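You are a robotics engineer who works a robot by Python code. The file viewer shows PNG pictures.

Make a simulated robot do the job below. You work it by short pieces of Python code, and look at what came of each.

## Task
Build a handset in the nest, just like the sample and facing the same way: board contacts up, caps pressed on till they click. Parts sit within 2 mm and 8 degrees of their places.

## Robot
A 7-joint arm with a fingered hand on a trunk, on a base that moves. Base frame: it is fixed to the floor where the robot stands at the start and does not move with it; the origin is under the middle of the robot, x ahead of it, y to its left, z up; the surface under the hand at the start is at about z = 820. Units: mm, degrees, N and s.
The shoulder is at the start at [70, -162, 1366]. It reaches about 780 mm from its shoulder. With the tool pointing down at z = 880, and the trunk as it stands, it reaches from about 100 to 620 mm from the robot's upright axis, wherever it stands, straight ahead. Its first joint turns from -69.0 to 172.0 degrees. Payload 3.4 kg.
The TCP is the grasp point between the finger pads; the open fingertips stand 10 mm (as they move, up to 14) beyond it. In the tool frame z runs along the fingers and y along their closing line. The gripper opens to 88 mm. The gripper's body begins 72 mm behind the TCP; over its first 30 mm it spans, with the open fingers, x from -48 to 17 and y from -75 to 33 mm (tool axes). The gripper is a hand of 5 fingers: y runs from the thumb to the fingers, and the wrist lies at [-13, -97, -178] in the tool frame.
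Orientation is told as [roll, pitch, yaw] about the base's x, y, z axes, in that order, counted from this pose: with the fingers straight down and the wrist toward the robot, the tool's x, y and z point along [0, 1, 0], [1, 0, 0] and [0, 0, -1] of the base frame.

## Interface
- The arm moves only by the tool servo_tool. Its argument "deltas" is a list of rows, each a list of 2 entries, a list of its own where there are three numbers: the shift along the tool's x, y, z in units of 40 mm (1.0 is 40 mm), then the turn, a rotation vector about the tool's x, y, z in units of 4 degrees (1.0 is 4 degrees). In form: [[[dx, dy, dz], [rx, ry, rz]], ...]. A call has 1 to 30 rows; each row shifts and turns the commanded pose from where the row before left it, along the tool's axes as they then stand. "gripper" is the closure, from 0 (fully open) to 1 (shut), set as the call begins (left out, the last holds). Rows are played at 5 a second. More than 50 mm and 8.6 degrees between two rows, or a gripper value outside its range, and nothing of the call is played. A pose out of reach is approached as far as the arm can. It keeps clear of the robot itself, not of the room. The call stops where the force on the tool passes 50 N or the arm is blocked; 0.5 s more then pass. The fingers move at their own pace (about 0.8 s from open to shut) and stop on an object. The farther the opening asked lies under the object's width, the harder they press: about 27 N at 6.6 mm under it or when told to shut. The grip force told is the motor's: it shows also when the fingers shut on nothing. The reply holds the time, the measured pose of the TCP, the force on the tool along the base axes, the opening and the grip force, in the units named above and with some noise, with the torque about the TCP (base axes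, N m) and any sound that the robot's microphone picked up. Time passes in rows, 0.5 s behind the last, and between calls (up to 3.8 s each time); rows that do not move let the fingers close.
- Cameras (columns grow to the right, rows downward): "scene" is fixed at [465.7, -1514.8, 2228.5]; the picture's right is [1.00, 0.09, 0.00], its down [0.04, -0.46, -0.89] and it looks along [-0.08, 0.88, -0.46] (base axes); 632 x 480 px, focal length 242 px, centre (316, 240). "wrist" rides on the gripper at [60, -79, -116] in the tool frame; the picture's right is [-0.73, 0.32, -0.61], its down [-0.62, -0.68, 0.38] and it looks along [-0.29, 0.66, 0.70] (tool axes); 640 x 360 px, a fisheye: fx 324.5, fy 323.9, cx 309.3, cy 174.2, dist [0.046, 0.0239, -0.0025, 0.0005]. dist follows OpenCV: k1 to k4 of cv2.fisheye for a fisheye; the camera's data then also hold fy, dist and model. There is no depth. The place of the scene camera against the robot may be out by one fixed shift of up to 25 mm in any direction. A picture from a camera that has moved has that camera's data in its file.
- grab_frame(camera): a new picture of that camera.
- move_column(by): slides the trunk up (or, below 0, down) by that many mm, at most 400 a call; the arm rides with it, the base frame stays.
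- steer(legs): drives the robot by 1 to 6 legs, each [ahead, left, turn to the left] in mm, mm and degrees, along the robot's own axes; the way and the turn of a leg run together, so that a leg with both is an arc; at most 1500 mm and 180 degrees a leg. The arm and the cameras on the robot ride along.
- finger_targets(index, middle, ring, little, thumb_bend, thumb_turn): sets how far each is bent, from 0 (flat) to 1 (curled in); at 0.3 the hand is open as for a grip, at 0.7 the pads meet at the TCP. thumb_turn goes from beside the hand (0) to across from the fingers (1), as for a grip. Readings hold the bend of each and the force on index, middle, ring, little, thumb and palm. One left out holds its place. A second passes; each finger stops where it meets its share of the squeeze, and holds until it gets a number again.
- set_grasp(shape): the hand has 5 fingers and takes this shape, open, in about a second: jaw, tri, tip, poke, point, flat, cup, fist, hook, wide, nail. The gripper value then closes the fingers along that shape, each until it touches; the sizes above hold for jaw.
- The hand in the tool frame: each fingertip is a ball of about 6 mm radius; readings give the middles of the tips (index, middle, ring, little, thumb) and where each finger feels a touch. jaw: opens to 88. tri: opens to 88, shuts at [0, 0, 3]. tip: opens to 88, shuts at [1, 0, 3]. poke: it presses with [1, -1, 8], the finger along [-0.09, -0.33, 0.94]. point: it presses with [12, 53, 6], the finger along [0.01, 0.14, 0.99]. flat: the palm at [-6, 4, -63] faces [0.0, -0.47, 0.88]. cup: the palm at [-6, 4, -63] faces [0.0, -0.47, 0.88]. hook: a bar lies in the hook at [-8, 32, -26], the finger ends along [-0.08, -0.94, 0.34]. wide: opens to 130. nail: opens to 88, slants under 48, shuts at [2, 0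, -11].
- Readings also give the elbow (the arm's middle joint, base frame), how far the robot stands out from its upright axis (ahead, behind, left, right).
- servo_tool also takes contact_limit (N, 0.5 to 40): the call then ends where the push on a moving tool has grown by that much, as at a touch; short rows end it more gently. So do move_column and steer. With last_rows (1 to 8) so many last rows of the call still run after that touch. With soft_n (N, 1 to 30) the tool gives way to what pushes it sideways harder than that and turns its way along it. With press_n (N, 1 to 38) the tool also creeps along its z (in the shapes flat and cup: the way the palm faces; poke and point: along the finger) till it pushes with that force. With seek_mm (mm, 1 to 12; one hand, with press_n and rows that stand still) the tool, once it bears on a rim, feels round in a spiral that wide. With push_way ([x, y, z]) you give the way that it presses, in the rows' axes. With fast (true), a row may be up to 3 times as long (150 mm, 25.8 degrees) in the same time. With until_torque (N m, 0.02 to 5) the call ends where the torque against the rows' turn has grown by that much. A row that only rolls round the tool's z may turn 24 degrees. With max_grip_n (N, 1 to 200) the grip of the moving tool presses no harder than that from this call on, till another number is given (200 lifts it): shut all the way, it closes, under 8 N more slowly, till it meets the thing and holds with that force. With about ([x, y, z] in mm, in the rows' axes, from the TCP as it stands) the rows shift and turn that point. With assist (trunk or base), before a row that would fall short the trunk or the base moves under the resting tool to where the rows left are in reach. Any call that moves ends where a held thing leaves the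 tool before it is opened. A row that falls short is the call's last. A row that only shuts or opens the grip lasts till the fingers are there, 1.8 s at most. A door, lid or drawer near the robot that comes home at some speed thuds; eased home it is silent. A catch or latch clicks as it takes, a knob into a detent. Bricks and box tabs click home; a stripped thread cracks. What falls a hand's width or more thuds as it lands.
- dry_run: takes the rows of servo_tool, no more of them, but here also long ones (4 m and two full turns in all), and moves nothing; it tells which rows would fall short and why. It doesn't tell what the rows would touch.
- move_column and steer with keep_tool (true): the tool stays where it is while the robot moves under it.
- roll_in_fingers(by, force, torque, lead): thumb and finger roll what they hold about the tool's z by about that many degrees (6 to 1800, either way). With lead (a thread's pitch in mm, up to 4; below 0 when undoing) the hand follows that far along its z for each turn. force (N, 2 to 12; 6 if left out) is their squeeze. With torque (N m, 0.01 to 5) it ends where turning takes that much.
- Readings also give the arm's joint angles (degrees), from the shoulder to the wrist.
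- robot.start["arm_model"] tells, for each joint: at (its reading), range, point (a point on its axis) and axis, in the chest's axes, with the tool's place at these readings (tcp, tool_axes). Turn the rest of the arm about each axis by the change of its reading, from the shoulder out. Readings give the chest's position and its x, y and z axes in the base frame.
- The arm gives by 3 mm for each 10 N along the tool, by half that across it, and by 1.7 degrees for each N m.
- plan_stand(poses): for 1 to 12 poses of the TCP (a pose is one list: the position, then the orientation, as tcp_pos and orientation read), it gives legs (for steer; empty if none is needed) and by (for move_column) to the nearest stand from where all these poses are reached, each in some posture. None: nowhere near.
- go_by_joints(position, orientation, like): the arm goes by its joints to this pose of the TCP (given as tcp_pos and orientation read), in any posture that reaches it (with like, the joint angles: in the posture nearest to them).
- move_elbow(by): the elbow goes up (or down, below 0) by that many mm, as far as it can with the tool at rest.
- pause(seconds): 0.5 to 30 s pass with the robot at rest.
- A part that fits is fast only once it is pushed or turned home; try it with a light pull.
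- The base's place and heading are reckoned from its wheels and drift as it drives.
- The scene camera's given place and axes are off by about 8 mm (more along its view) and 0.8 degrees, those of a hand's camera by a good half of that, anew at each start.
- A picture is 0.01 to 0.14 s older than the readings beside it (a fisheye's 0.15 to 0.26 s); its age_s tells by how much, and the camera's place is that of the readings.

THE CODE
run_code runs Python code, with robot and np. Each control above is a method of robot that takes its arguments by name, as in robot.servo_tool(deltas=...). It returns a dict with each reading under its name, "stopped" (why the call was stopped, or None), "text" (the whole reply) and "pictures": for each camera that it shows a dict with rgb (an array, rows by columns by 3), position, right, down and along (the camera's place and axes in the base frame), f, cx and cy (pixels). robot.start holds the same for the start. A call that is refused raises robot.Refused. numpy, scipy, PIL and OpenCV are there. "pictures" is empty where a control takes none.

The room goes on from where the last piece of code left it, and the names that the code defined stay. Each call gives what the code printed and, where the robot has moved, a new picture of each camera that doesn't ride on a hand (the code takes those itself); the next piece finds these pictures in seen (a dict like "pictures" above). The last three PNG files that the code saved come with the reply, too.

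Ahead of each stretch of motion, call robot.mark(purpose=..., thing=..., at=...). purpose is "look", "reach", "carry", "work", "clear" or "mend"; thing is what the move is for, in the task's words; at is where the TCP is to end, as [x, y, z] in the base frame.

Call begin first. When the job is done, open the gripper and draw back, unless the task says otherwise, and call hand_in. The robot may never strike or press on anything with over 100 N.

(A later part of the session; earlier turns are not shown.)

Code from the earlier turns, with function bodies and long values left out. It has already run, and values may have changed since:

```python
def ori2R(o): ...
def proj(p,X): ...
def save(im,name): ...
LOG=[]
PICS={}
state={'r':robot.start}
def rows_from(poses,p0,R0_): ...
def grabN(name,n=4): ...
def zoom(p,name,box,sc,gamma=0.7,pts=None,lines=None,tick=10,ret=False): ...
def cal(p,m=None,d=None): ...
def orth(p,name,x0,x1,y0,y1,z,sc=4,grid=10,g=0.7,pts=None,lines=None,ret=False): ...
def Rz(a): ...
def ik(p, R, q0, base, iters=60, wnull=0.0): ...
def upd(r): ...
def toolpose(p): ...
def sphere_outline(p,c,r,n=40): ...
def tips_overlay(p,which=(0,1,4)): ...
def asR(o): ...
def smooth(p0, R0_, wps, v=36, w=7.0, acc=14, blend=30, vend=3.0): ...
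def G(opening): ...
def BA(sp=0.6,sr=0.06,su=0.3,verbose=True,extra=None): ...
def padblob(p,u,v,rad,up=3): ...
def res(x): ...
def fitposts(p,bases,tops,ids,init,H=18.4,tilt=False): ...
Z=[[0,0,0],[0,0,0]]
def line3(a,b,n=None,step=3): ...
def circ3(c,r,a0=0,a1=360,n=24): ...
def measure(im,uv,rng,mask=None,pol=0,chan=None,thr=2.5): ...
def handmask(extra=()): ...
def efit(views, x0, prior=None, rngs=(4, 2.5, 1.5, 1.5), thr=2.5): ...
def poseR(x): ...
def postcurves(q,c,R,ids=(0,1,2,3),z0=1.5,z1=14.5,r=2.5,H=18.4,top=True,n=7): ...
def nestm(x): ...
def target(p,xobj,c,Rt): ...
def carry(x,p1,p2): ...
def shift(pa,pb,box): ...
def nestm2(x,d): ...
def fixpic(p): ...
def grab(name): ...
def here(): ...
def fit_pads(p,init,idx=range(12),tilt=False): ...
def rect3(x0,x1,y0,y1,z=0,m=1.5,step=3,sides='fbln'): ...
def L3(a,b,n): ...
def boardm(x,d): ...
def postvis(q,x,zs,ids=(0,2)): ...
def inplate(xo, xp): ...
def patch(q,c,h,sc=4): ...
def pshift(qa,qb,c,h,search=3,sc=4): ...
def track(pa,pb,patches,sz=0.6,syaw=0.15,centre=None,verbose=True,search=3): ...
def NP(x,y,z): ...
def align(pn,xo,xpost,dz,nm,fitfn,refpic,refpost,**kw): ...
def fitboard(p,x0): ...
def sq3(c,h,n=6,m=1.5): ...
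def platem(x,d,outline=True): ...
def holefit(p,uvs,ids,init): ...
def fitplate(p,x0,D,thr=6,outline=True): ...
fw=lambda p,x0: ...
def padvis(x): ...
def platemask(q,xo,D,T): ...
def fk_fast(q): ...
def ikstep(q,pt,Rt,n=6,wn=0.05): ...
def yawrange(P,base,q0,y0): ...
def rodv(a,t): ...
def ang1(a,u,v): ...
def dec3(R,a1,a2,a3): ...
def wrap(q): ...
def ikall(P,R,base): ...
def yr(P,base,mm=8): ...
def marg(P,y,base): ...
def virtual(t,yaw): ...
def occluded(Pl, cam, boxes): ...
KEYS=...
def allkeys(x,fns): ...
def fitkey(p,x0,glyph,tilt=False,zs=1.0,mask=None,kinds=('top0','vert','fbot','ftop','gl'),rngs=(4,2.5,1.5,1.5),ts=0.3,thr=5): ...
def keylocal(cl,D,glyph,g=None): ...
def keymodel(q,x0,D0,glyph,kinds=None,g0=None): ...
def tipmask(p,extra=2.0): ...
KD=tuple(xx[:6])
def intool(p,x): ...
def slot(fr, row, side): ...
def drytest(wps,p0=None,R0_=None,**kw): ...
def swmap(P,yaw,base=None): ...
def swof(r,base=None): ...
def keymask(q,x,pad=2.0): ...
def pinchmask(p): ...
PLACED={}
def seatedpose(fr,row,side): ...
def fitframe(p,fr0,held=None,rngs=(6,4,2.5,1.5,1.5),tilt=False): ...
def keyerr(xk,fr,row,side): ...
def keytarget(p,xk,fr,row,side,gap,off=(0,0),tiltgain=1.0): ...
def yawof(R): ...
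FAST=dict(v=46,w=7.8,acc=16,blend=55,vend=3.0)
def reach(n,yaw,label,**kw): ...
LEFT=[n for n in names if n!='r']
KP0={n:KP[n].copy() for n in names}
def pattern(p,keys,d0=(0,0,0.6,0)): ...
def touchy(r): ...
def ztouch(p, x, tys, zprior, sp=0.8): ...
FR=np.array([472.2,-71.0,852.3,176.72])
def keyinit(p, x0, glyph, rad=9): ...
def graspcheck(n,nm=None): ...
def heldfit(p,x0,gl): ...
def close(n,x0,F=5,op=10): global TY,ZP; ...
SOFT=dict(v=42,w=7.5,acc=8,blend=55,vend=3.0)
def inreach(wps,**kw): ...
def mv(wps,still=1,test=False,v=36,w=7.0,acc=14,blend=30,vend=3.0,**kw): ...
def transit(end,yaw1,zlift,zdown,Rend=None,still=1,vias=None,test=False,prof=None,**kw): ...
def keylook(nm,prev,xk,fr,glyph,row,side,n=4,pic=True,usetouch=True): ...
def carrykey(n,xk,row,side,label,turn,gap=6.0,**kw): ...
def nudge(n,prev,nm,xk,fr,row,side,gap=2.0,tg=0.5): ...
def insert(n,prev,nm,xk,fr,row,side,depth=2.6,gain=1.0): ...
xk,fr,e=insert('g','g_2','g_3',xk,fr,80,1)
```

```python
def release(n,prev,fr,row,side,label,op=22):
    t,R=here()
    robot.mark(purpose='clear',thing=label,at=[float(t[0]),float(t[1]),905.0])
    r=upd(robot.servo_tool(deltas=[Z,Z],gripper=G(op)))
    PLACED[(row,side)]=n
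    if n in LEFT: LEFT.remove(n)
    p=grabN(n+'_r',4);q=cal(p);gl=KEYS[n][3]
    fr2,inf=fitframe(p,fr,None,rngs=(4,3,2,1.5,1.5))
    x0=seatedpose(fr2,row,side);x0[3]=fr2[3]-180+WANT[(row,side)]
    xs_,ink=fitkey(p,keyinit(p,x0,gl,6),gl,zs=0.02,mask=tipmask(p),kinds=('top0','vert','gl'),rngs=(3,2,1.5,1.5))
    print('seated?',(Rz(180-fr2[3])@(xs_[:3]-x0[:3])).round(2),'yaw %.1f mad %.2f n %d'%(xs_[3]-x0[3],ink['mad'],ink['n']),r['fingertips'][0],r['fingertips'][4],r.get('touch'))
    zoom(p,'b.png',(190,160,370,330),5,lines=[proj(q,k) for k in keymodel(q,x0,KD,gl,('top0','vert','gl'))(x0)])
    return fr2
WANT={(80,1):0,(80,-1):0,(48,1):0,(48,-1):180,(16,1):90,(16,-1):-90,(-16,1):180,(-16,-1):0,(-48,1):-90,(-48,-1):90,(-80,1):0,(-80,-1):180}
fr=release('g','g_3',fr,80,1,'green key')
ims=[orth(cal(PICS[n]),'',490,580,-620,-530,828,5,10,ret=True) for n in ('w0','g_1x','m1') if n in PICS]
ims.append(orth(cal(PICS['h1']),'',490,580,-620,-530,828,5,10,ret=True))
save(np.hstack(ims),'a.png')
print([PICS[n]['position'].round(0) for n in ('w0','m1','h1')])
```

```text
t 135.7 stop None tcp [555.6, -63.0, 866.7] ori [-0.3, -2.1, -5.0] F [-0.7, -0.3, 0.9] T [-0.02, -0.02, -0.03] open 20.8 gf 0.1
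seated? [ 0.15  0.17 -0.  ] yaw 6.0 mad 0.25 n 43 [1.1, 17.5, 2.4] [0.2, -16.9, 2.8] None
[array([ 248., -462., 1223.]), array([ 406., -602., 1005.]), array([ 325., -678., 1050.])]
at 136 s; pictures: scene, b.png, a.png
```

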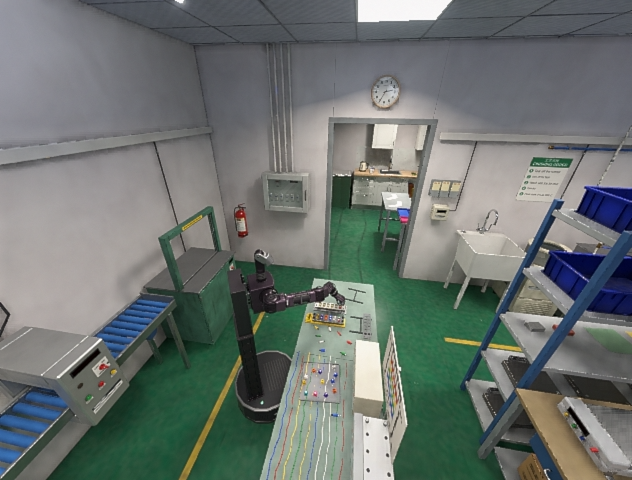

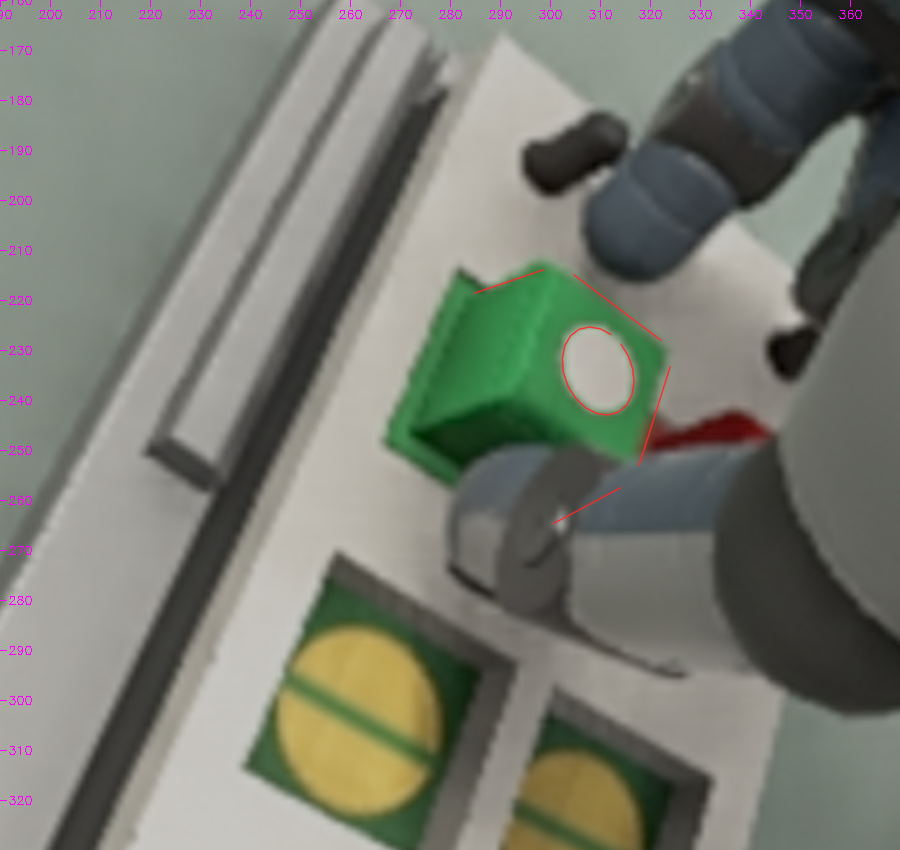

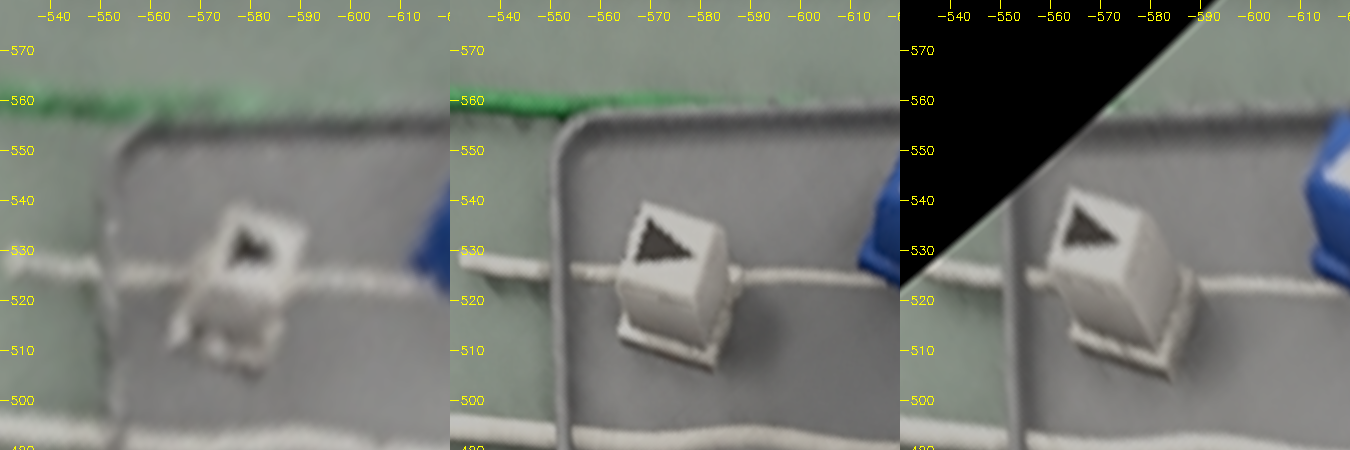

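```python
def reach(n,yaw,label,op=30,**kw):
    k=KP0[n];end=np.r_[k[:2],860.0]
    robot.mark(purpose='reach',thing=label,at=[float(k[0]),float(k[1]),839.0])
    r=transit(end,yaw,912,905,**kw)
    x=graspcheck(n,n+'_a')
    t,R=here();y=yaw+((x[3]-yaw+45)%90-45)
    end=np.r_[x[:2]+(Rz(y)@[0.6,-0.3,0])[:2],x[2]-3.3]
    r=mv([(end+[0,0,12],y),(end,y)],v=9,w=4,acc=6,blend=4,vend=2,still=1,gripper=G(op))
    print(r.get('touch'))
    return graspcheck(n)
xg=reach('w2',-18.4,'white key')
```

```text
via 500 -420 0.5 rows 19
t 140.6 stop None tcp [358.2, -659.9, 859.5] ori [-0.2, -0.1, -18.5] F [0.0, -0.2, -0.6] T [-0.01, 0.01, -0.03] open 20.5 gf 0.0
   q [90.0, 133.2, -126.0, 133.3, 22.9, -47.8, 76.0]
w2_a pattern [-0.18 -1.02  0.05 -0.13] ['y1', 'p1', 'o2', 'w2'] mad 0.27 | key [ 357.89 -657.36  842.05   70.08] mad 0.18 n 64 top [ 2.29 -1.15 17.45] foot [ 2.27 -1.21 36.45] yaw -1.4
t 141.7 stop None tcp [359.5, -656.3, 839.0] ori [-0.1, 0.0, -19.6] F [0.3, 0.3, 0.3] T [0.0, -0.01, 0.03] open 27.2 gf 0.0
   q [94.2, 132.0, -132.0, 131.2, 18.7, -48.8, 78.7]
None
w2_g pattern [ 0.74 -1.   -1.53  0.02] ['b2', 'y1', 'p1', 'o2', 'w2'] mad 0.38 | key [ 358.84 -657.4   840.47   70.71] mad 0.14 n 65 top [-1.26 -0.26 -1.47] foot [-1.25 -0.21 17.53] yaw 0.5
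at 142 s; pictures: scene, a.png
```

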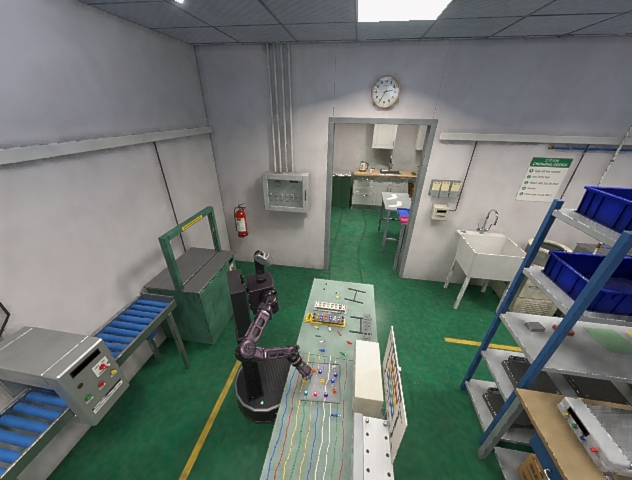

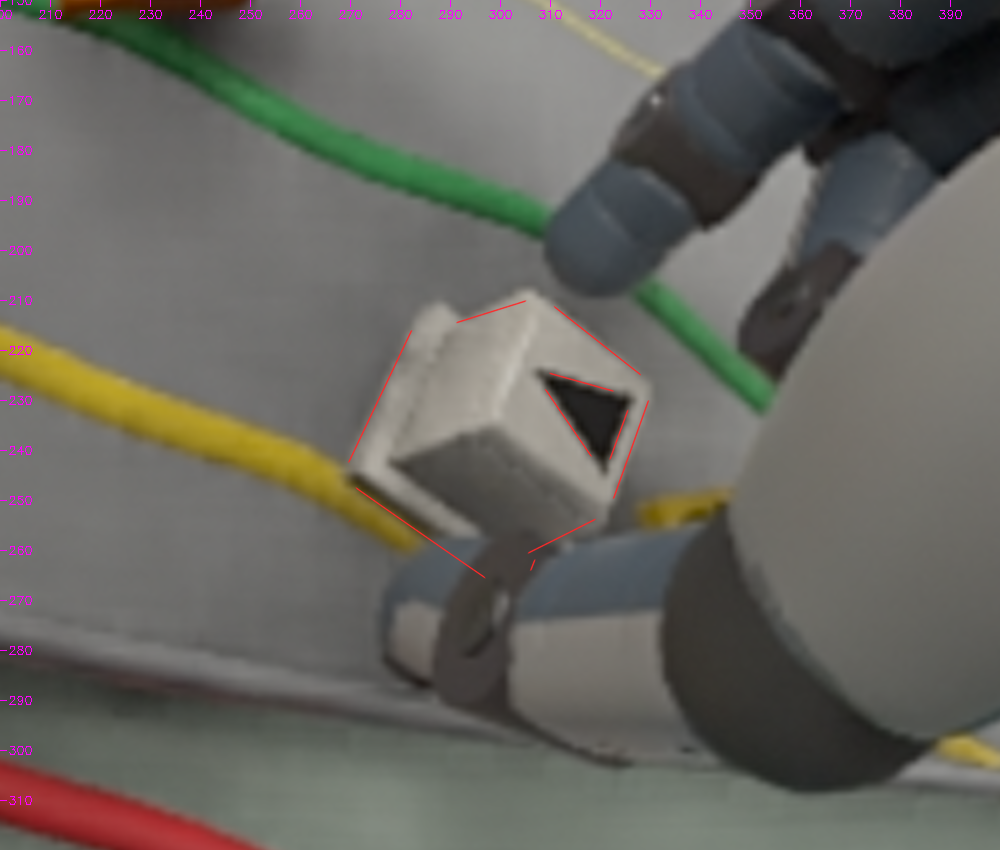

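```python
xk=close('w2',xg)
assert state['r']['finger forces'][0]>1.5
xk,fr,e=carrykey('w2',xk,48,-1,'white key',176.7)
```

```text
t 143.6 stop None tcp [359.5, -656.3, 839.2] ori [0.0, 0.0, -19.6] F [0.1, -0.1, 0.3] T [0.0, 0.02, 0.01] open 11.7 gf 4.7
[-0.3, 12.1, 2.6] [-0.3, -12.4, 2.9] [[0.5, 9.8, 3.2], None, None, None, [0.0, -6.9, 3.2]] [4.3, 0.0, 0.0, 0.0, 4.3, 0.0]
  z by touch -3.83 prior -1.77 -> -3.03
mad 0.38 n 56 top [-1.5   2.11 -3.03] foot [-1.66  2.68 15.96] yaw -1.5
via 500 -420 0.5 rows 24
t 149.7 stop None tcp [517.1, -85.8, 874.6] ori [-0.1, -0.1, 88.3] F [0.3, -0.5, -1.3] T [-0.02, 0.02, -0.02] open 11.0 gf 4.9
   q [79.4, 27.2, -99.3, 69.5, 101.7, -38.7, -26.1]
  z by touch -3.79 prior -3.04 -> -3.25
w2_1 key mad 0.18 n 55 top [-1.39  1.67 -3.25] foot [-1.18  1.2  15.74] yaw 1.5 | frame [472.41 -69.96 852.84 176.55] mad 0.08 n 277 
   ERR [-1.28  0.64  6.02] yaw 3.2 tilt [0.6 1.3] [[0.6, 9.0, 3.3], None, None, None, [0.0, -7.2, 3.8]] [4.6, 0.1, 0.0, 0.0, 4.7, 0.0]
at 150 s; pictures: scene, b.png, a.png
```

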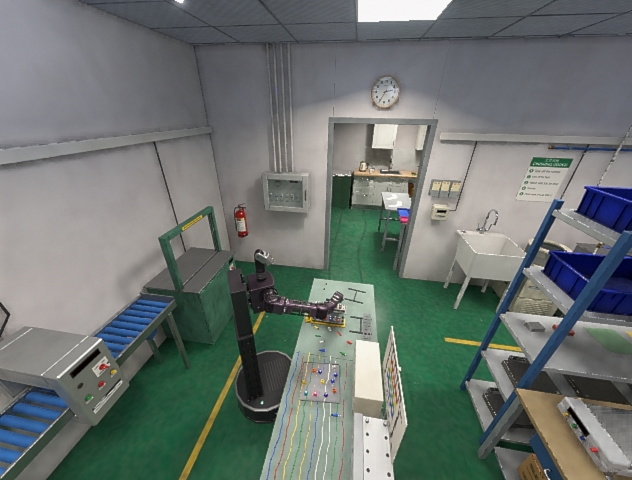

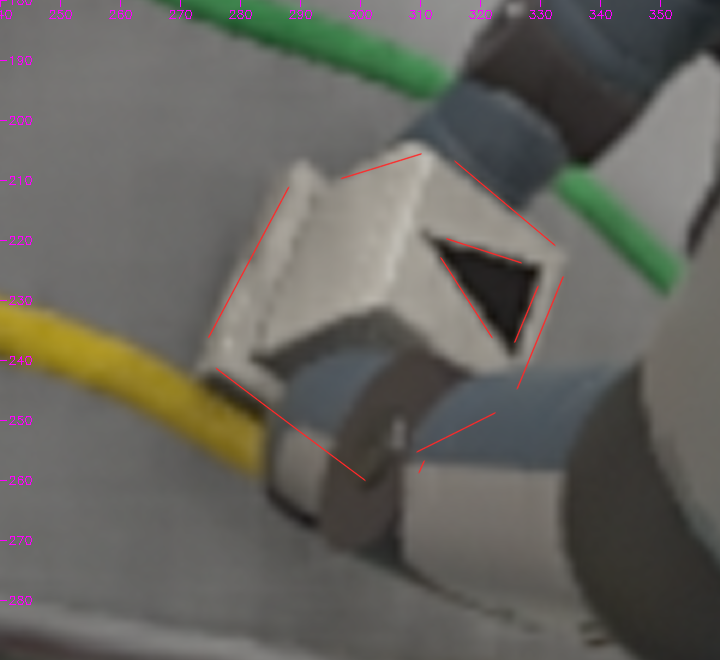

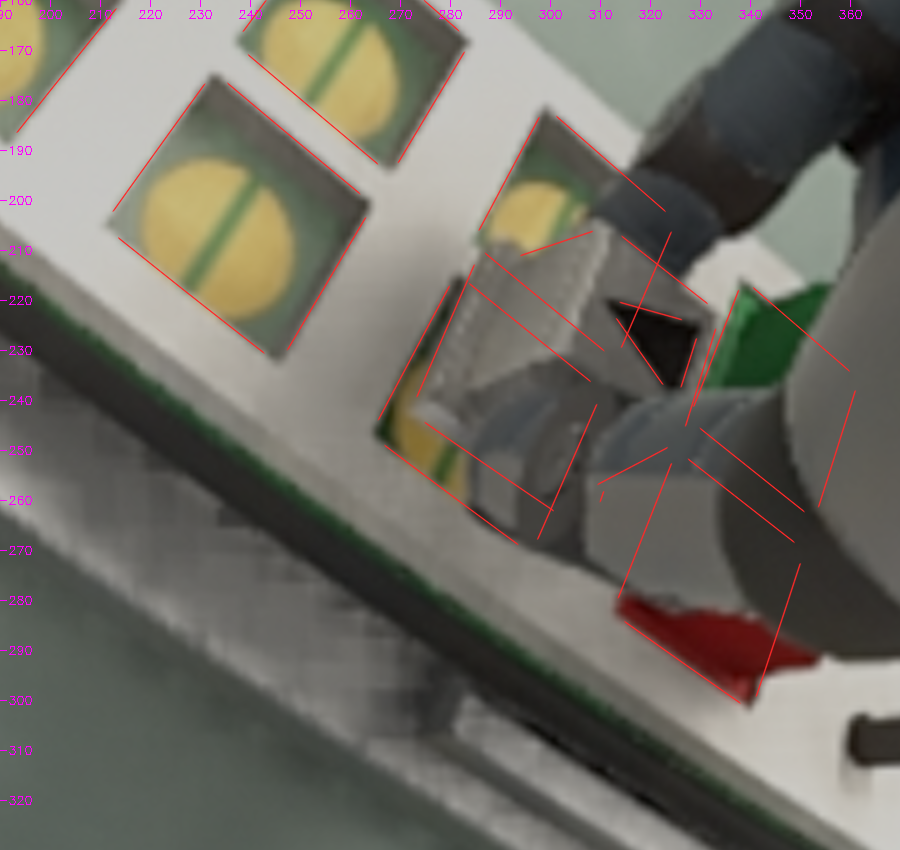

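```python
xk,fr,e=nudge('w2','w2_1','w2_2',xk,fr,48,-1)
if np.abs(e[:2]).max()<0.9 and e[2]>0.8:
    xk,fr,e=insert('w2','w2_2','w2_3',xk,fr,48,-1)
```

```text
t 150.6 stop None tcp [516.6, -87.2, 868.9] ori [0.0, -0.5, 85.2] F [-1.0, 0.4, 0.3] T [-0.01, -0.04, 0.01] open 11.0 gf 5.3
   q [79.5, 27.9, -100.7, 71.1, 98.9, -36.0, -20.3]
  z by touch -3.34 prior -3.25 -> -3.28
w2_2 key mad 0.19 n 55 top [-1.27  1.6  -3.28] foot [-0.26  1.15 15.69] yaw 1.2 | frame [471.77 -69.87 851.28 176.63] mad 0.09 n 267 
   ERR [-1.98 -0.85  1.94] yaw -0.3 tilt [3.2 0.7] [[0.1, 9.2, 2.7], None, None, None, [0.1, -6.8, 3.7]] [4.5, 0.1, 0.0, 0.0, 4.7, 0.0]
at 151 s; pictures: scene, a.png
```

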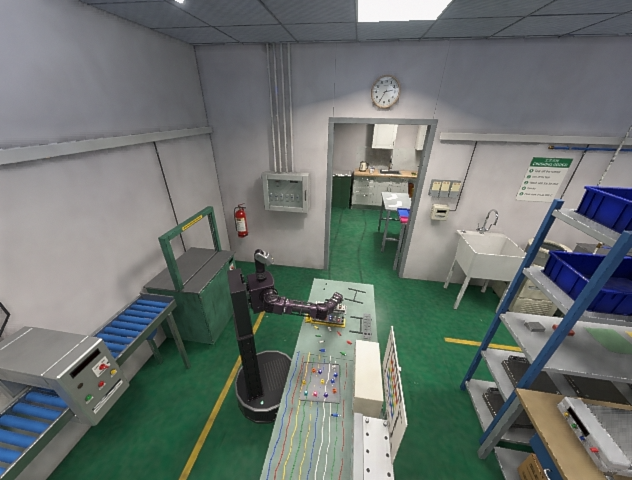

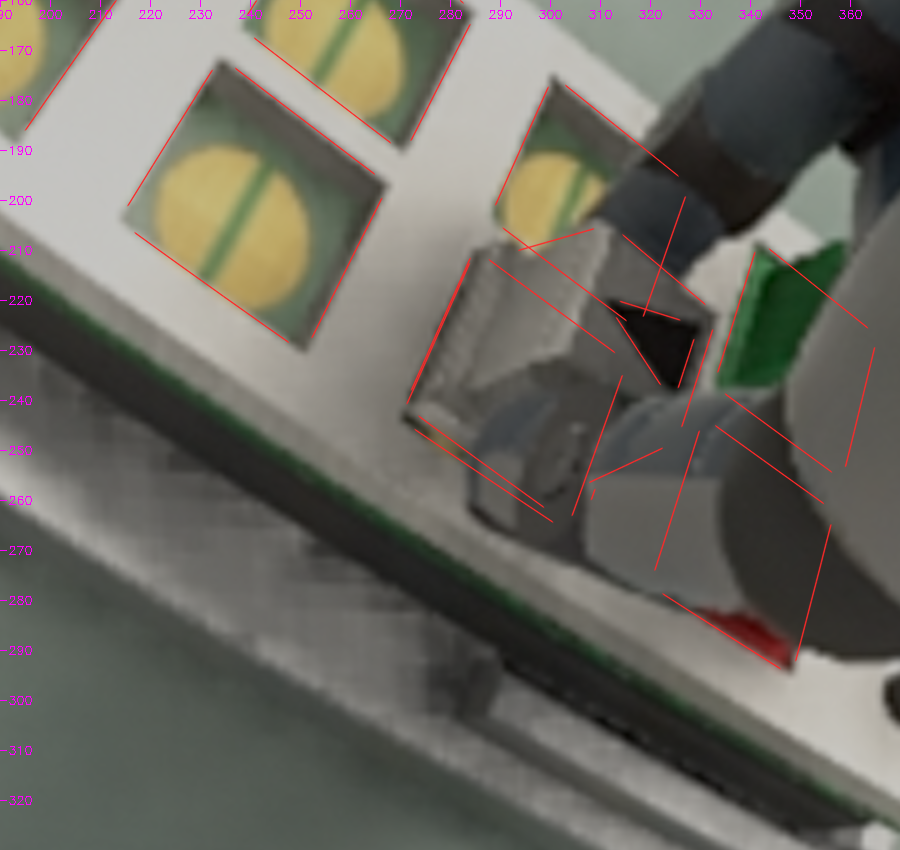

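```python
def keylook2(nm,prev,xk,fr,glyph,row,side,n=4,pic=True):
    # near the pocket: keep the key's pose in the hand, follow only the shift of its top
    p=grabN(nm,n);t,R=toolpose(p);p0=PICS[prev]
    def topfit(pp,x0):
        return fitkey(pp,x0,glyph,tilt=False,zs=0.02,mask=tipmask(pp),kinds=('top0','gl'),rngs=(2.5,2,1.5,1.5))
    a,_=topfit(p0,xk); x0=carry(xk,p0,p); b,ink=topfit(p,keyinit(p,carry(a,p0,p),glyph,5)); a2=carry(a,p0,p)
    xk2=x0.copy();xk2[:2]+=b[:2]-a2[:2]
    fr2,inf=fitframe(p,fr,xk2,rngs=(5,3,2,1.5,1.5))
    e,dy,tl=keyerr(xk2,fr2,row,side)
    print(nm,'top moved',(b[:2]-a2[:2]).round(2),'yaw %.1f'%(b[3]-a2[3]),'mad %.2f'%ink['mad'],'| frame',fr2[:4].round(2),'mad %.2f n %d'%(inf['mad'],inf['n']),'\n   ERR',e.round(2),'yaw %.1f'%dy,'tilt',tl.round(1),p['r'].get('touch'),p['r']['finger forces'])
    q=cal(p)
    if pic: zoom(p,'a.png',(220,170,360,310),6,gamma=0.6,lines=[l for l in inf['lines'][0]][0:0]+[proj(q,k) for k in keymodel(q,xk2,KD,glyph,('top0','vert','fbot','gl'))(xk2)])
    return xk2,fr2,e
def nudge(n,prev,nm,xk,fr,row,side,gap=2.0,tg=0.4,turn=True):
    p=PICS[prev];t,R=toolpose(p);e,dy,tl=keyerr(xk,fr,row,side)
    if turn and (abs(dy)>1.3 or np.abs(tl).max()>3.0): tA,RA=keytarget(p,xk,fr,row,side,gap,tiltgain=tg if np.abs(tl).max()>3 else 0)
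    else: tA,RA=t-Rz(fr[3]-180)@[e[0],e[1],e[2]-gap],R
    r=mv([(tA,RA)],v=4,acc=3,vend=2,still=2)
    return keylook2(nm,prev,xk,fr,KEYS[n][3],row,side)
def insert(n,prev,nm,xk,fr,row,side,depth=2.6,gain=1.0):
    p=PICS[prev];t,R=toolpose(p);e,dy,tl=keyerr(xk,fr,row,side)
    lat=-Rz(fr[3]-180)@[e[0],e[1],0]*gain
    tA=t+lat-[0,0,max(0.2,e[2]-2.0)]; tB=t+lat-[0,0,e[2]+depth]
    r=mv([(tA,R),(tB,R)],v=1.6,acc=1.6,vend=1.5,blend=0.2,still=1,contact_limit=2.0)
    return keylook2(nm,prev,xk,fr,KEYS[n][3],row,side)
# redo the last measure with the hand pose of the picture before
x1,_=heldfit(PICS['w2_1'],carry(xk,PICS['w2_2'],PICS['w2_1'])*[1,1,1,1,0,0],'dark');print(intool(PICS['w2_1'],x1))
xk=carry(x1,PICS['w2_1'],PICS['w2_2']);print(keyerr(xk,fr,48,-1))
xk,fr,e=nudge('w2','w2_2','w2_3',xk,fr,48,-1,gap=1.9,turn=False)
```

```text
top [-1.36  1.64 -3.28] foot [-1.17  1.17 15.72] yaw 1.2
(array([-1.06628448, -0.85263416,  1.91464889]), np.float64(-0.3708429589303819), array([0.7631728, 0.7972849]))
t 151.7 stop None tcp [519.4, -86.8, 869.4] ori [-0.2, -0.7, 85.1] F [-0.9, -0.8, -0.3] T [0.0, 0.01, 0.02] open 11.1 gf 5.2
   q [79.5, 27.7, -100.7, 70.8, 98.6, -35.9, -20.4]
w2_3 top moved [-0.61 -0.04] yaw -3.4 mad 0.16 | frame [473.04 -69.77 850.84 176.63] mad 0.08 n 273 
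   ERR [-0.02 -0.53  2.87] yaw -0.5 tilt [0.3 0.7] [[0.7, 8.9, 3.8], None, None, None, [0.8, -7.4, 3.0]] [4.6, 0.1, 0.0, 0.1, 4.5, 0.1]
at 152 s; pictures: scene, a.png
```

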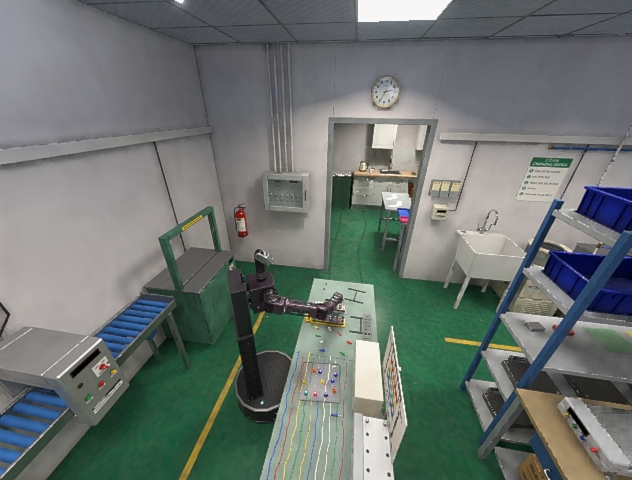

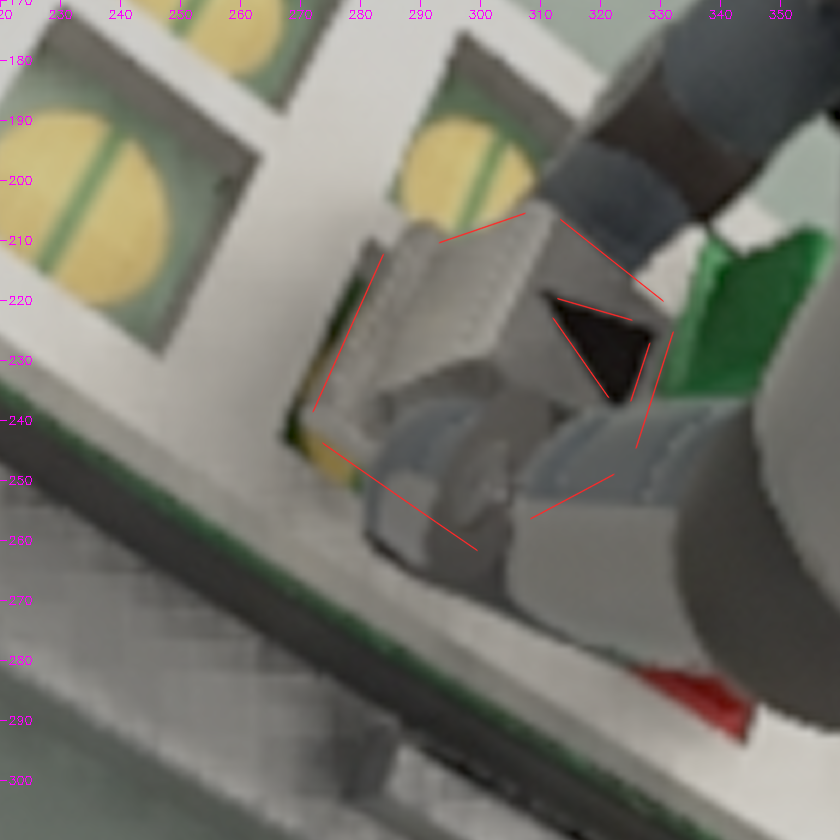

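```python
p=PICS['w2_3']
x1,ink=fitkey(p,xk+[0,0,0,-1.5,0,0],'dark',tilt=True,zs=0.02,mask=tipmask(p),rngs=(1.5,1.5,1.2,1.2));print(intool(p,x1),ink['mad'],keyerr(x1,fr,48,-1))
def insert(n,prev,nm,xk,fr,row,side,depth=2.6,gain=1.0,turn=False):
    p=PICS[prev];t,R=toolpose(p);e,dy,tl=keyerr(xk,fr,row,side)
    lat=-Rz(fr[3]-180)@[e[0],e[1],0]*gain
    if turn: R=Rz(-dy*0.7)@R
    tA=t+lat-[0,0,max(0.2,e[2]-2.0)]; tB=t+lat-[0,0,e[2]+depth]
    r=mv([(tA,R),(tB,R)],v=1.6,acc=1.6,vend=1.5,blend=0.2,still=1,contact_limit=2.0,w=1.2)
    return keylook2(nm,prev,xk,fr,KEYS[n][3],row,side)
dy=keyerr(x1,fr,48,-1)[1]
xk,fr,e=insert('w2','w2_3','w2_4',x1,fr,48,-1,turn=abs(dy)>2)
```

```text
top [-0.67  1.54 -3.28] foot [-0.24  0.99 15.7 ] yaw -2.9 0.15048274503584097 (array([-0.35510838, -0.60999488,  2.87334427]), np.float64(-4.477025977267175), array([0.98373589, 0.93472599]))
t 153.3 stop None tcp [517.6, -86.7, 863.4] ori [-0.2, -0.7, 88.3] F [0.0, -0.8, 0.2] T [0.0, -0.05, 0.02] open 10.8 gf 4.7
   q [77.7, 27.0, -98.3, 68.4, 101.6, -37.8, -27.5]
w2_4 top moved [1.31 0.2 ] yaw 2.5 mad 0.15 | frame [471.66 -71.31 849.94 176.75] mad 0.08 n 266 
   ERR [ 0.28  1.23 -2.22] yaw -1.4 tilt [1.1 0.9] [[1.3, 9.0, 4.1], None, None, None, [-0.4, -7.7, 1.5]] [2.4, 0.0, 0.1, 0.1, 2.5, 0.0]
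at 153 s; pictures: scene, a.png
```

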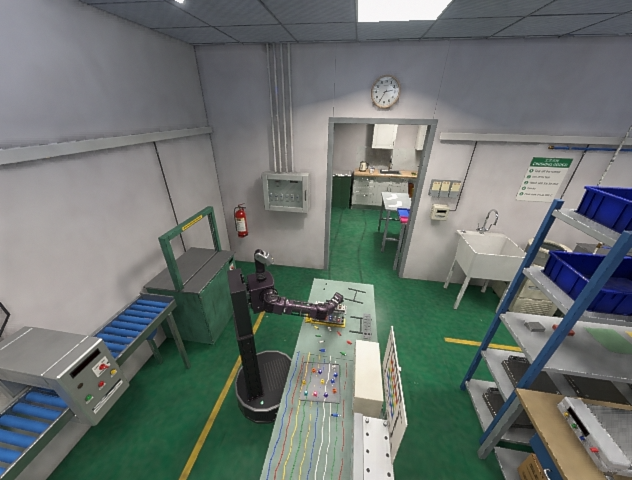

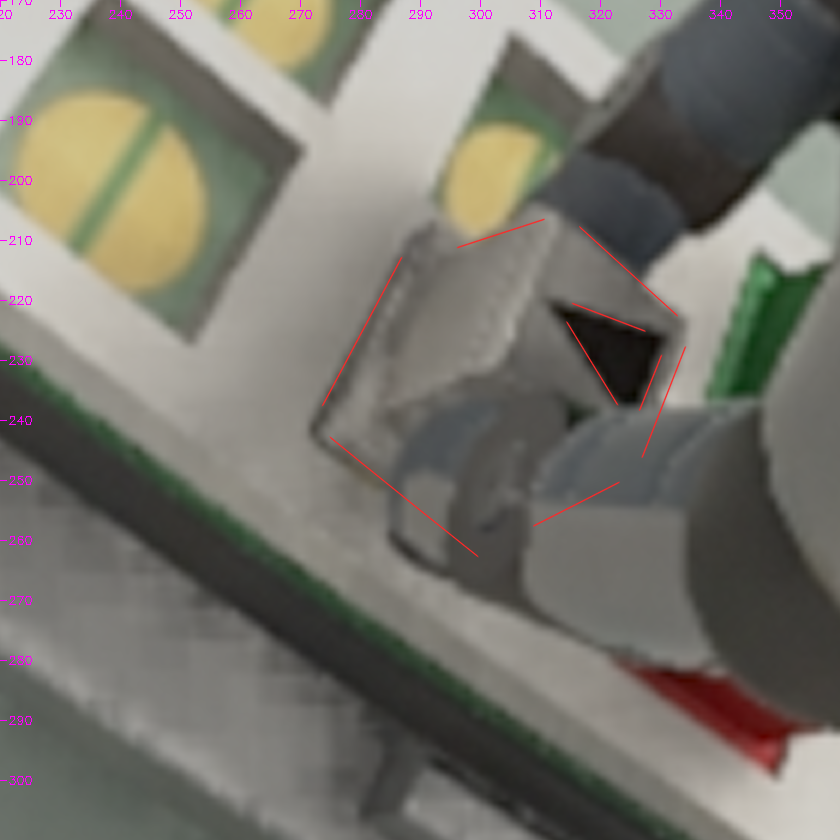

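```python
import inspect
fr=release('w2','w2_4',fr,48,-1,'white key')
print(fr)
```

```text
t 154.8 stop None tcp [517.5, -86.6, 863.3] ori [-0.2, -0.7, 88.3] F [-0.7, -0.4, 0.7] T [0.02, 0.0, 0.03] open 22.8 gf 0.0
seated? [-0.56 -0.14 -0.  ] yaw 3.0 mad 0.18 n 41 [-0.2, 17.2, 3.6] [-0.1, -16.7, 1.6] None
[471.9911622  -71.28398113 850.47139385 176.70783507   0.00015511   0.00000474]
at 155 s; pictures: scene, b.png
```

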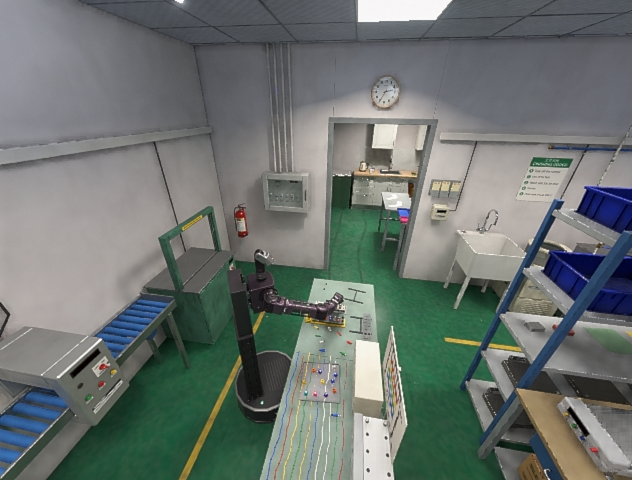

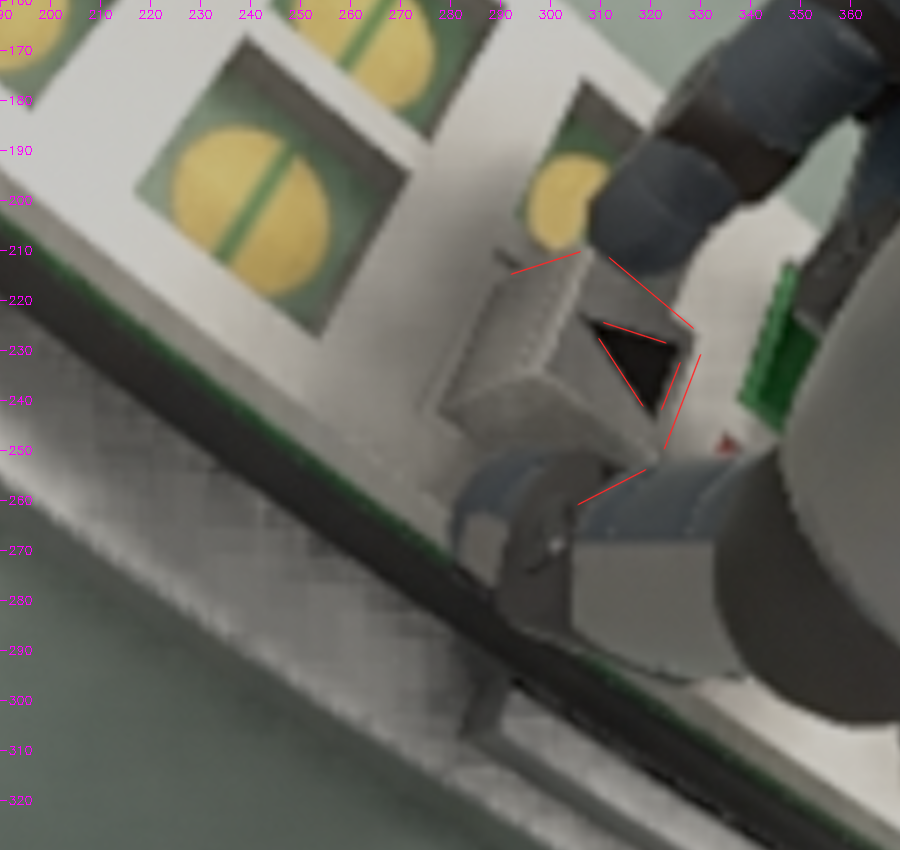

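```python
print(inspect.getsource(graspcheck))
print(KP0['w1'])
w=transit(np.r_[KP0['w1'][:2],860.0],-107.9,912,905,test=True)
xg=reach('w1',-107.9,'white key (up arrow)')
print(xg)
```

```text
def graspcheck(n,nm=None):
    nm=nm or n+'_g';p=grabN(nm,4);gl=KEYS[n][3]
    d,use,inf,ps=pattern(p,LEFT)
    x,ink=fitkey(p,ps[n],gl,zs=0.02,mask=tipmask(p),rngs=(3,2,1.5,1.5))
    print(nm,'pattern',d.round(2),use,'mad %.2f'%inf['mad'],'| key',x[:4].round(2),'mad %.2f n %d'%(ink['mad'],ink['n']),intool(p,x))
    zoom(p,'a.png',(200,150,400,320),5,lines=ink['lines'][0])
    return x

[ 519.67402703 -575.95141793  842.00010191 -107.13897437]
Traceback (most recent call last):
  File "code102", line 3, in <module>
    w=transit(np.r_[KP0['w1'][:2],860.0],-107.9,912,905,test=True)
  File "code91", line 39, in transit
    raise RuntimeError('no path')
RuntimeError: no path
at 155 s; pictures: scene
```

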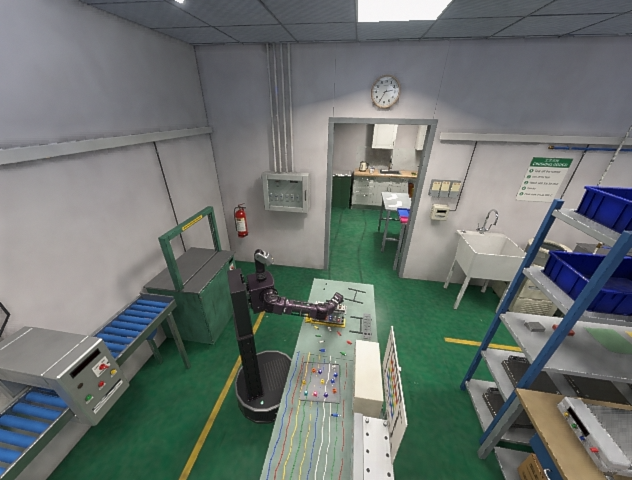

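```python
print(FAST,SOFT)
t,R=here();y0=yawof(R);y1=-107.9;end=np.r_[KP0['w1'][:2],860.0]
for f in (0.5,0.7):
    ym=y0+(y1-y0)*f
    wps=[([t[0],t[1],912],ori2R([0,0,y0])),([530,-420,915],ori2R([0,0,ym])),([end[0],end[1],905],ori2R([0,0,y1])),(end,ori2R([0,0,y1]))]
    poses=smooth(t,R,wps,**FAST);rows=rows_from(poses,t,R)
    print(len(rows))
    if len(rows)<=30:
        print(robot.dry_run(deltas=rows)['text'].split('fingertips')[0])
```

```text
{'v': 46, 'w': 7.8, 'acc': 16, 'blend': 55, 'vend': 3.0} {'v': 42, 'w': 7.5, 'acc': 8, 'blend': 55, 'vend': 3.0}
31
31
at 155 s; pictures: none, as the robot has not moved
```

```python
for f in (0.5,0.7,0.3):
    ym=y0+(y1-y0)*f
    wps=[([t[0],t[1],912],ori2R([0,0,y0])),([530,-420,915],ori2R([0,0,ym])),([end[0],end[1],905],ori2R([0,0,y1])),(end,ori2R([0,0,y1]))]
    poses=smooth(t,R,wps,**FAST);poses=poses[1::2]+[poses[-1]];rows=rows_from(poses,t,R)
    print(f,len(rows),[(p_[0].round(0).tolist(),round(yawof(p_[1]))) for p_ in poses])
    print(robot.dry_run(deltas=rows)['text'].split('fingertips')[0])
B0=(-22,-332,27.9,1186)
for n in ['w1','b1','b2','o1','o2','p1','p2','y1','y2']:
    print(n,KP0[n].round(1),yr(np.r_[KP0[n][:2],839],B0,3))
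for row in (48,16,-16,-48,-80):
    for s in (1,-1):
        print(row,s,yr(slot(FR,row,s)+[0,0,12],B0,3))
```

```text
0.5 16 [([518.0, -89.0, 903.0], 88), ([519.0, -139.0, 912.0], 73), ([521.0, -190.0, 913.0], 58), ([523.0, -241.0, 913.0], 43), ([525.0, -293.0, 914.0], 28), ([527.0, -344.0, 914.0], 13), ([529.0, -395.0, 915.0], -3), ([529.0, -432.0, 914.0], -18), ([528.0, -456.0, 913.0], -33), ([526.0, -480.0, 911.0], -48), ([524.0, -504.0, 910.0], -63), ([523.0, -528.0, 908.0], -78), ([521.0, -552.0, 907.0], -93), ([520.0, -574.0, 901.0], -107), ([520.0, -576.0, 863.0], -108), ([520.0, -576.0, 860.0], -108)]
would fall short: row 10, 11, 12, 13, 14, 15, 16 (row 10: joint 3, 6 at its end (1 is at the shoulder); short by 4.0 mm and 2.0 degrees; another posture of the arm reaches the last pose; with assist the robot looks for a place from which the rows are in reach)

0.7 16 [([518.0, -88.0, 903.0], 88), ([519.0, -124.0, 912.0], 73), ([520.0, -161.0, 913.0], 58), ([522.0, -197.0, 913.0], 43), ([523.0, -234.0, 913.0], 28), ([524.0, -271.0, 914.0], 12), ([526.0, -307.0, 914.0], -3), ([527.0, -344.0, 914.0], -18), ([529.0, -381.0, 915.0], -33), ([529.0, -418.0, 915.0], -48), ([528.0, -457.0, 913.0], -63), ([525.0, -497.0, 910.0], -78), ([522.0, -537.0, 907.0], -93), ([520.0, -573.0, 901.0], -107), ([520.0, -576.0, 863.0], -108), ([520.0, -576.0, 860.0], -108)]
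would fall short: row 11, 12, 13, 14, 15, 16 (row 11: joint 3, 6 at its end (1 is at the shoulder); short by 20.0 mm and 8.0 degrees; another posture of the arm reaches the last pose; with assist the robot looks for a place from which the rows are in reach)

0.3 16 [([518.0, -89.0, 903.0], 88), ([521.0, -171.0, 913.0], 73), ([524.0, -257.0, 914.0], 58), ([527.0, -342.0, 914.0], 43), ([529.0, -415.0, 915.0], 28), ([529.0, -439.0, 914.0], 13), ([528.0, -456.0, 913.0], -2), ([526.0, -473.0, 912.0], -17), ([525.0, -490.0, 910.0], -33), ([524.0, -508.0, 909.0], -48), ([523.0, -525.0, 908.0], -63), ([522.0, -542.0, 907.0], -78), ([521.0, -559.0, 906.0], -93), ([520.0, -575.0, 901.0], -107), ([520.0, -576.0, 863.0], -108), ([520.0, -576.0, 860.0], -108)]
would fall short: row 10, 11, 12, 13, 14, 15, 16 (row 10: joint 3, 6 at its end (1 is at the shoulder); short by 5.0 mm and 4.0 degrees; another posture of the arm reaches the last pose; with assist the robot looks for a place from which the rows are in reach)

w1 [ 519.7 -576.   842.  -107.1] [(-160, 120)]
b1 [ 533.4 -625.1  842.   -27.8] [(-150, 100)]
b2 [ 516.6 -663.9  842.   -69.9] [(-160, 90)]
o1 [ 529.7 -719.5  842.    18.5] [(-140, 60)]
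o2 [ 400.2 -612.4  842.    25.8] [(-180, 180)]
p1 [ 439.  -615.4  842.   139.3] [(-180, 180)]
p2 [ 482.2 -747.3  842.  -133.9] [(-160, 70)]
y1 [ 457.7 -675.1  842.   174.9] [(-180, 110), (180, 180)]
y2 [ 351.6 -691.7  842.   109.7] [(-180, 180)]
48 1 [(-40, 110)]
48 -1 [(-40, 120)]
16 1 [(-40, 130)]
16 -1 [(-40, 140)]
-16 1 [(-40, 140)]
-16 -1 [(-50, 150)]
-48 1 [(-40, 160)]
-48 -1 [(-50, 160)]
-80 1 [(-40, 170)]
-80 -1 [(-180, -180), (-50, 180)]
at 155 s; pictures: scene
```

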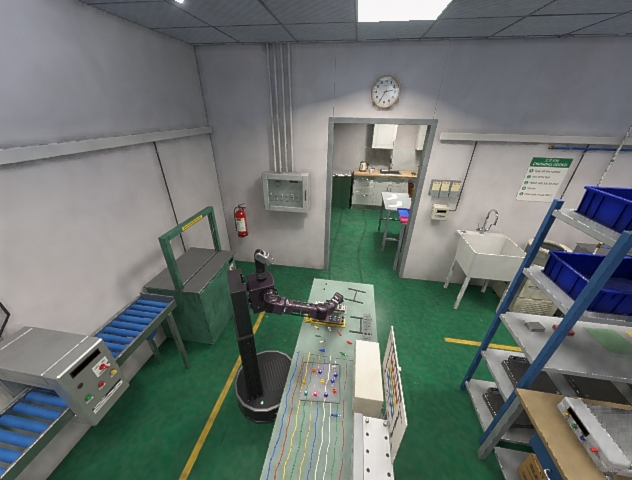

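```python
for L in LOG[-16:]:
    print(L.get('time'),np.round(L['tcp_pos']),np.round(L['orientation']),L['joint angles'],L.get('elbow'),L.get('chest'))
print(LOG[-1].keys())
def swm(P,yaw,base=B0):
    o=ikall(P,ori2R([0,0,yaw]),base)
    if o is None: return 'none'
    return ''.join('#' if m>15 else '+' if m>5 else '.' if m>0 else ' ' for m in o[0])
for P,y in [([518,-87,900],88),([525,-293,914],28),([529,-395,915],-3),([529,-432,914],-18),([528,-456,913],-33),([526,-480,911],-48),([524,-504,910],-63),([523,-528,908],-78),([521,-552,907],-93),([520,-576,901],-107),([520,-576,839],-107),([520,-576,839],-17),([520,-576,839],73)]:
    o=ikall(P,ori2R([0,0,y]),B0);k=o[0].argmax()
    print('%4d %4d|'%(P[1],y),swm(P,y),'|',o[1][k].round(0))
```

```text
117.9 [ 520. -601.  905.] [-0. -0. -5.] [93.5, 104.9, -112.9, 114.6, 46.9, -49.5, 61.3] [209.8, -735.4, 1165.4] None
120.6 [ 479. -668.  890.] [ 0.  0. -5.] [90.8, 116.3, -114.1, 112.1, 51.6, -39.5, 48.4] [150.4, -748.6, 1167.8] None
123.4 [ 468. -653.  839.] [  0.   0. -57.] [84.7, 97.7, -121.2, 114.7, 36.4, -72.9, 122.8] [243.1, -720.9, 1166.2] None
125.2 [ 468. -653.  839.] [  0.   0. -57.] [84.7, 97.7, -121.2, 114.7, 36.4, -72.9, 122.7] [243.1, -720.9, 1166.2] None
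131.5 [553. -64. 873.] [-0. -0. -4.] [87.6, 5.5, -117.4, 61.2, 61.5, -68.0, 102.8] [392.0, -299.1, 1156.2] None
132.9 [556. -62. 870.] [-0. -2. -5.] [87.2, 4.8, -118.2, 60.7, 59.7, -68.4, 104.6] [390.3, -297.3, 1153.7] None
134.4 [556. -63. 867.] [-0. -2. -5.] [86.6, 4.5, -118.2, 60.1, 59.3, -68.1, 104.6] [385.9, -295.2, 1149.6] None
135.7 [556. -63. 867.] [-0. -2. -5.] [86.6, 4.6, -118.2, 60.1, 59.3, -68.1, 104.6] [385.9, -295.2, 1149.6] None
140.6 [ 358. -660.  860.] [ -0.  -0. -18.] [90.0, 133.2, -126.0, 133.3, 22.9, -47.8, 76.0] [55.5, -743.5, 1161.8] None
141.7 [ 360. -656.  839.] [ -0.   0. -20.] [94.2, 132.0, -132.0, 131.2, 18.7, -48.8, 78.7] [63.3, -746.3, 1147.3] None
143.6 [ 360. -656.  839.] [  0.   0. -20.] [94.2, 132.0, -132.0, 131.3, 18.8, -48.8, 78.7] [63.3, -746.3, 1147.3] None
149.7 [517. -86. 875.] [-0. -0. 88.] [79.4, 27.2, -99.3, 69.5, 101.7, -38.7, -26.1] [418.7, -410.8, 1127.3] None
150.6 [517. -87. 869.] [ 0. -0. 85.] [79.5, 27.9, -100.7, 71.1, 98.9, -36.0, -20.3] [421.0, -415.5, 1128.8] None
151.7 [519. -87. 869.] [-0. -1. 85.] [79.5, 27.7, -100.7, 70.8, 98.6, -35.9, -20.4] [417.1, -412.5, 1129.0] None
153.3 [518. -87. 863.] [-0. -1. 88.] [77.7, 27.0, -98.3, 68.4, 101.6, -37.8, -27.5] [419.4, -410.2, 1120.1] None
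154.8 [518. -87. 863.] [-0. -1. 88.] [77.7, 27.0, -98.3, 68.4, 101.6, -37.8, -27.5] [419.4, -410.2, 1120.1] None
dict_keys(['stopped', 'text', 'time', 'tcp_pos', 'orientation', 'force', 'mean force', 'ft_torque', 'opening', 'gripper_force', 'shape', 'bend', 'finger forces', 'fingertips', 'joint angles', 'elbow', "joints allow a turn about the tool's z of", 'trunk travel left (down, up)', 'robot x, y, heading', 'stands out', 'chest position', 'chest axes'])
 -87   88|              .++++########################++++++...                                                                      | [  85.   28. -104.   71.  107.  -38.  -26.]
-293   28|           ..+++++...++##########++++++...                                                                ...             | [  93.   62. -114.  115.   44.  -53.   73.]
-395   -3|        ..++++##++++++.+++++++...                                                                     ...+++..            | [-51. 130.  13. 121.  39. -49. 123.]
-432  -18|        ..++++###+++++.+++...                                                                       ....++++...           | [-49. 130.   8. 121.  44. -54. 132.]
-456  -33|        ..++++##++++++...                                                                           ...+++++...           | [-50. 130.   9. 119.  53. -59. 139.]
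-480  -48|       ..+++++#+++++..                                                         .                  ....++++++...           | [-51. 130.  10. 116.  61. -64. 144.]
-504  -63|       ..++++#++++..                                                           ....            .....+++++++++..           | [-51. 132.   8. 112.  71. -65. 150.]
-528  -78|      ..+++++++++..                                                           ..+...............+++++++++++++...          | [ 106.   -9.  131.  106. -135.  -17.   50.]
-552  -93|     ..+++++++++..                                                              ..+++++++++++++++++++####+++++...         | [ 103.   -5.  128.  100. -145.  -28.   70.]
-576 -107|   ...+++++++++..                                                                 ..++++++++++############+++++..         | [100.  -1. 125.  92.  34.  39. -98.]
-576 -107|                 .                                                              ..+++++++###############++++...           | [  89.   -1.  124.   86. -137.  -39.   82.]
-576  -17|   .+++################.+##########+++++                                           .++++++++###########+++++++...   ....  | [-30.  98. -15. 111.  26. -45. 110.]
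-576   73| ....+++++++++++++. ###############+++++..                                                               ..++++...      . | [ 50.  88. -85.  76. -34.  45.  89.]
at 155 s; pictures: none, as the robot has not moved
```

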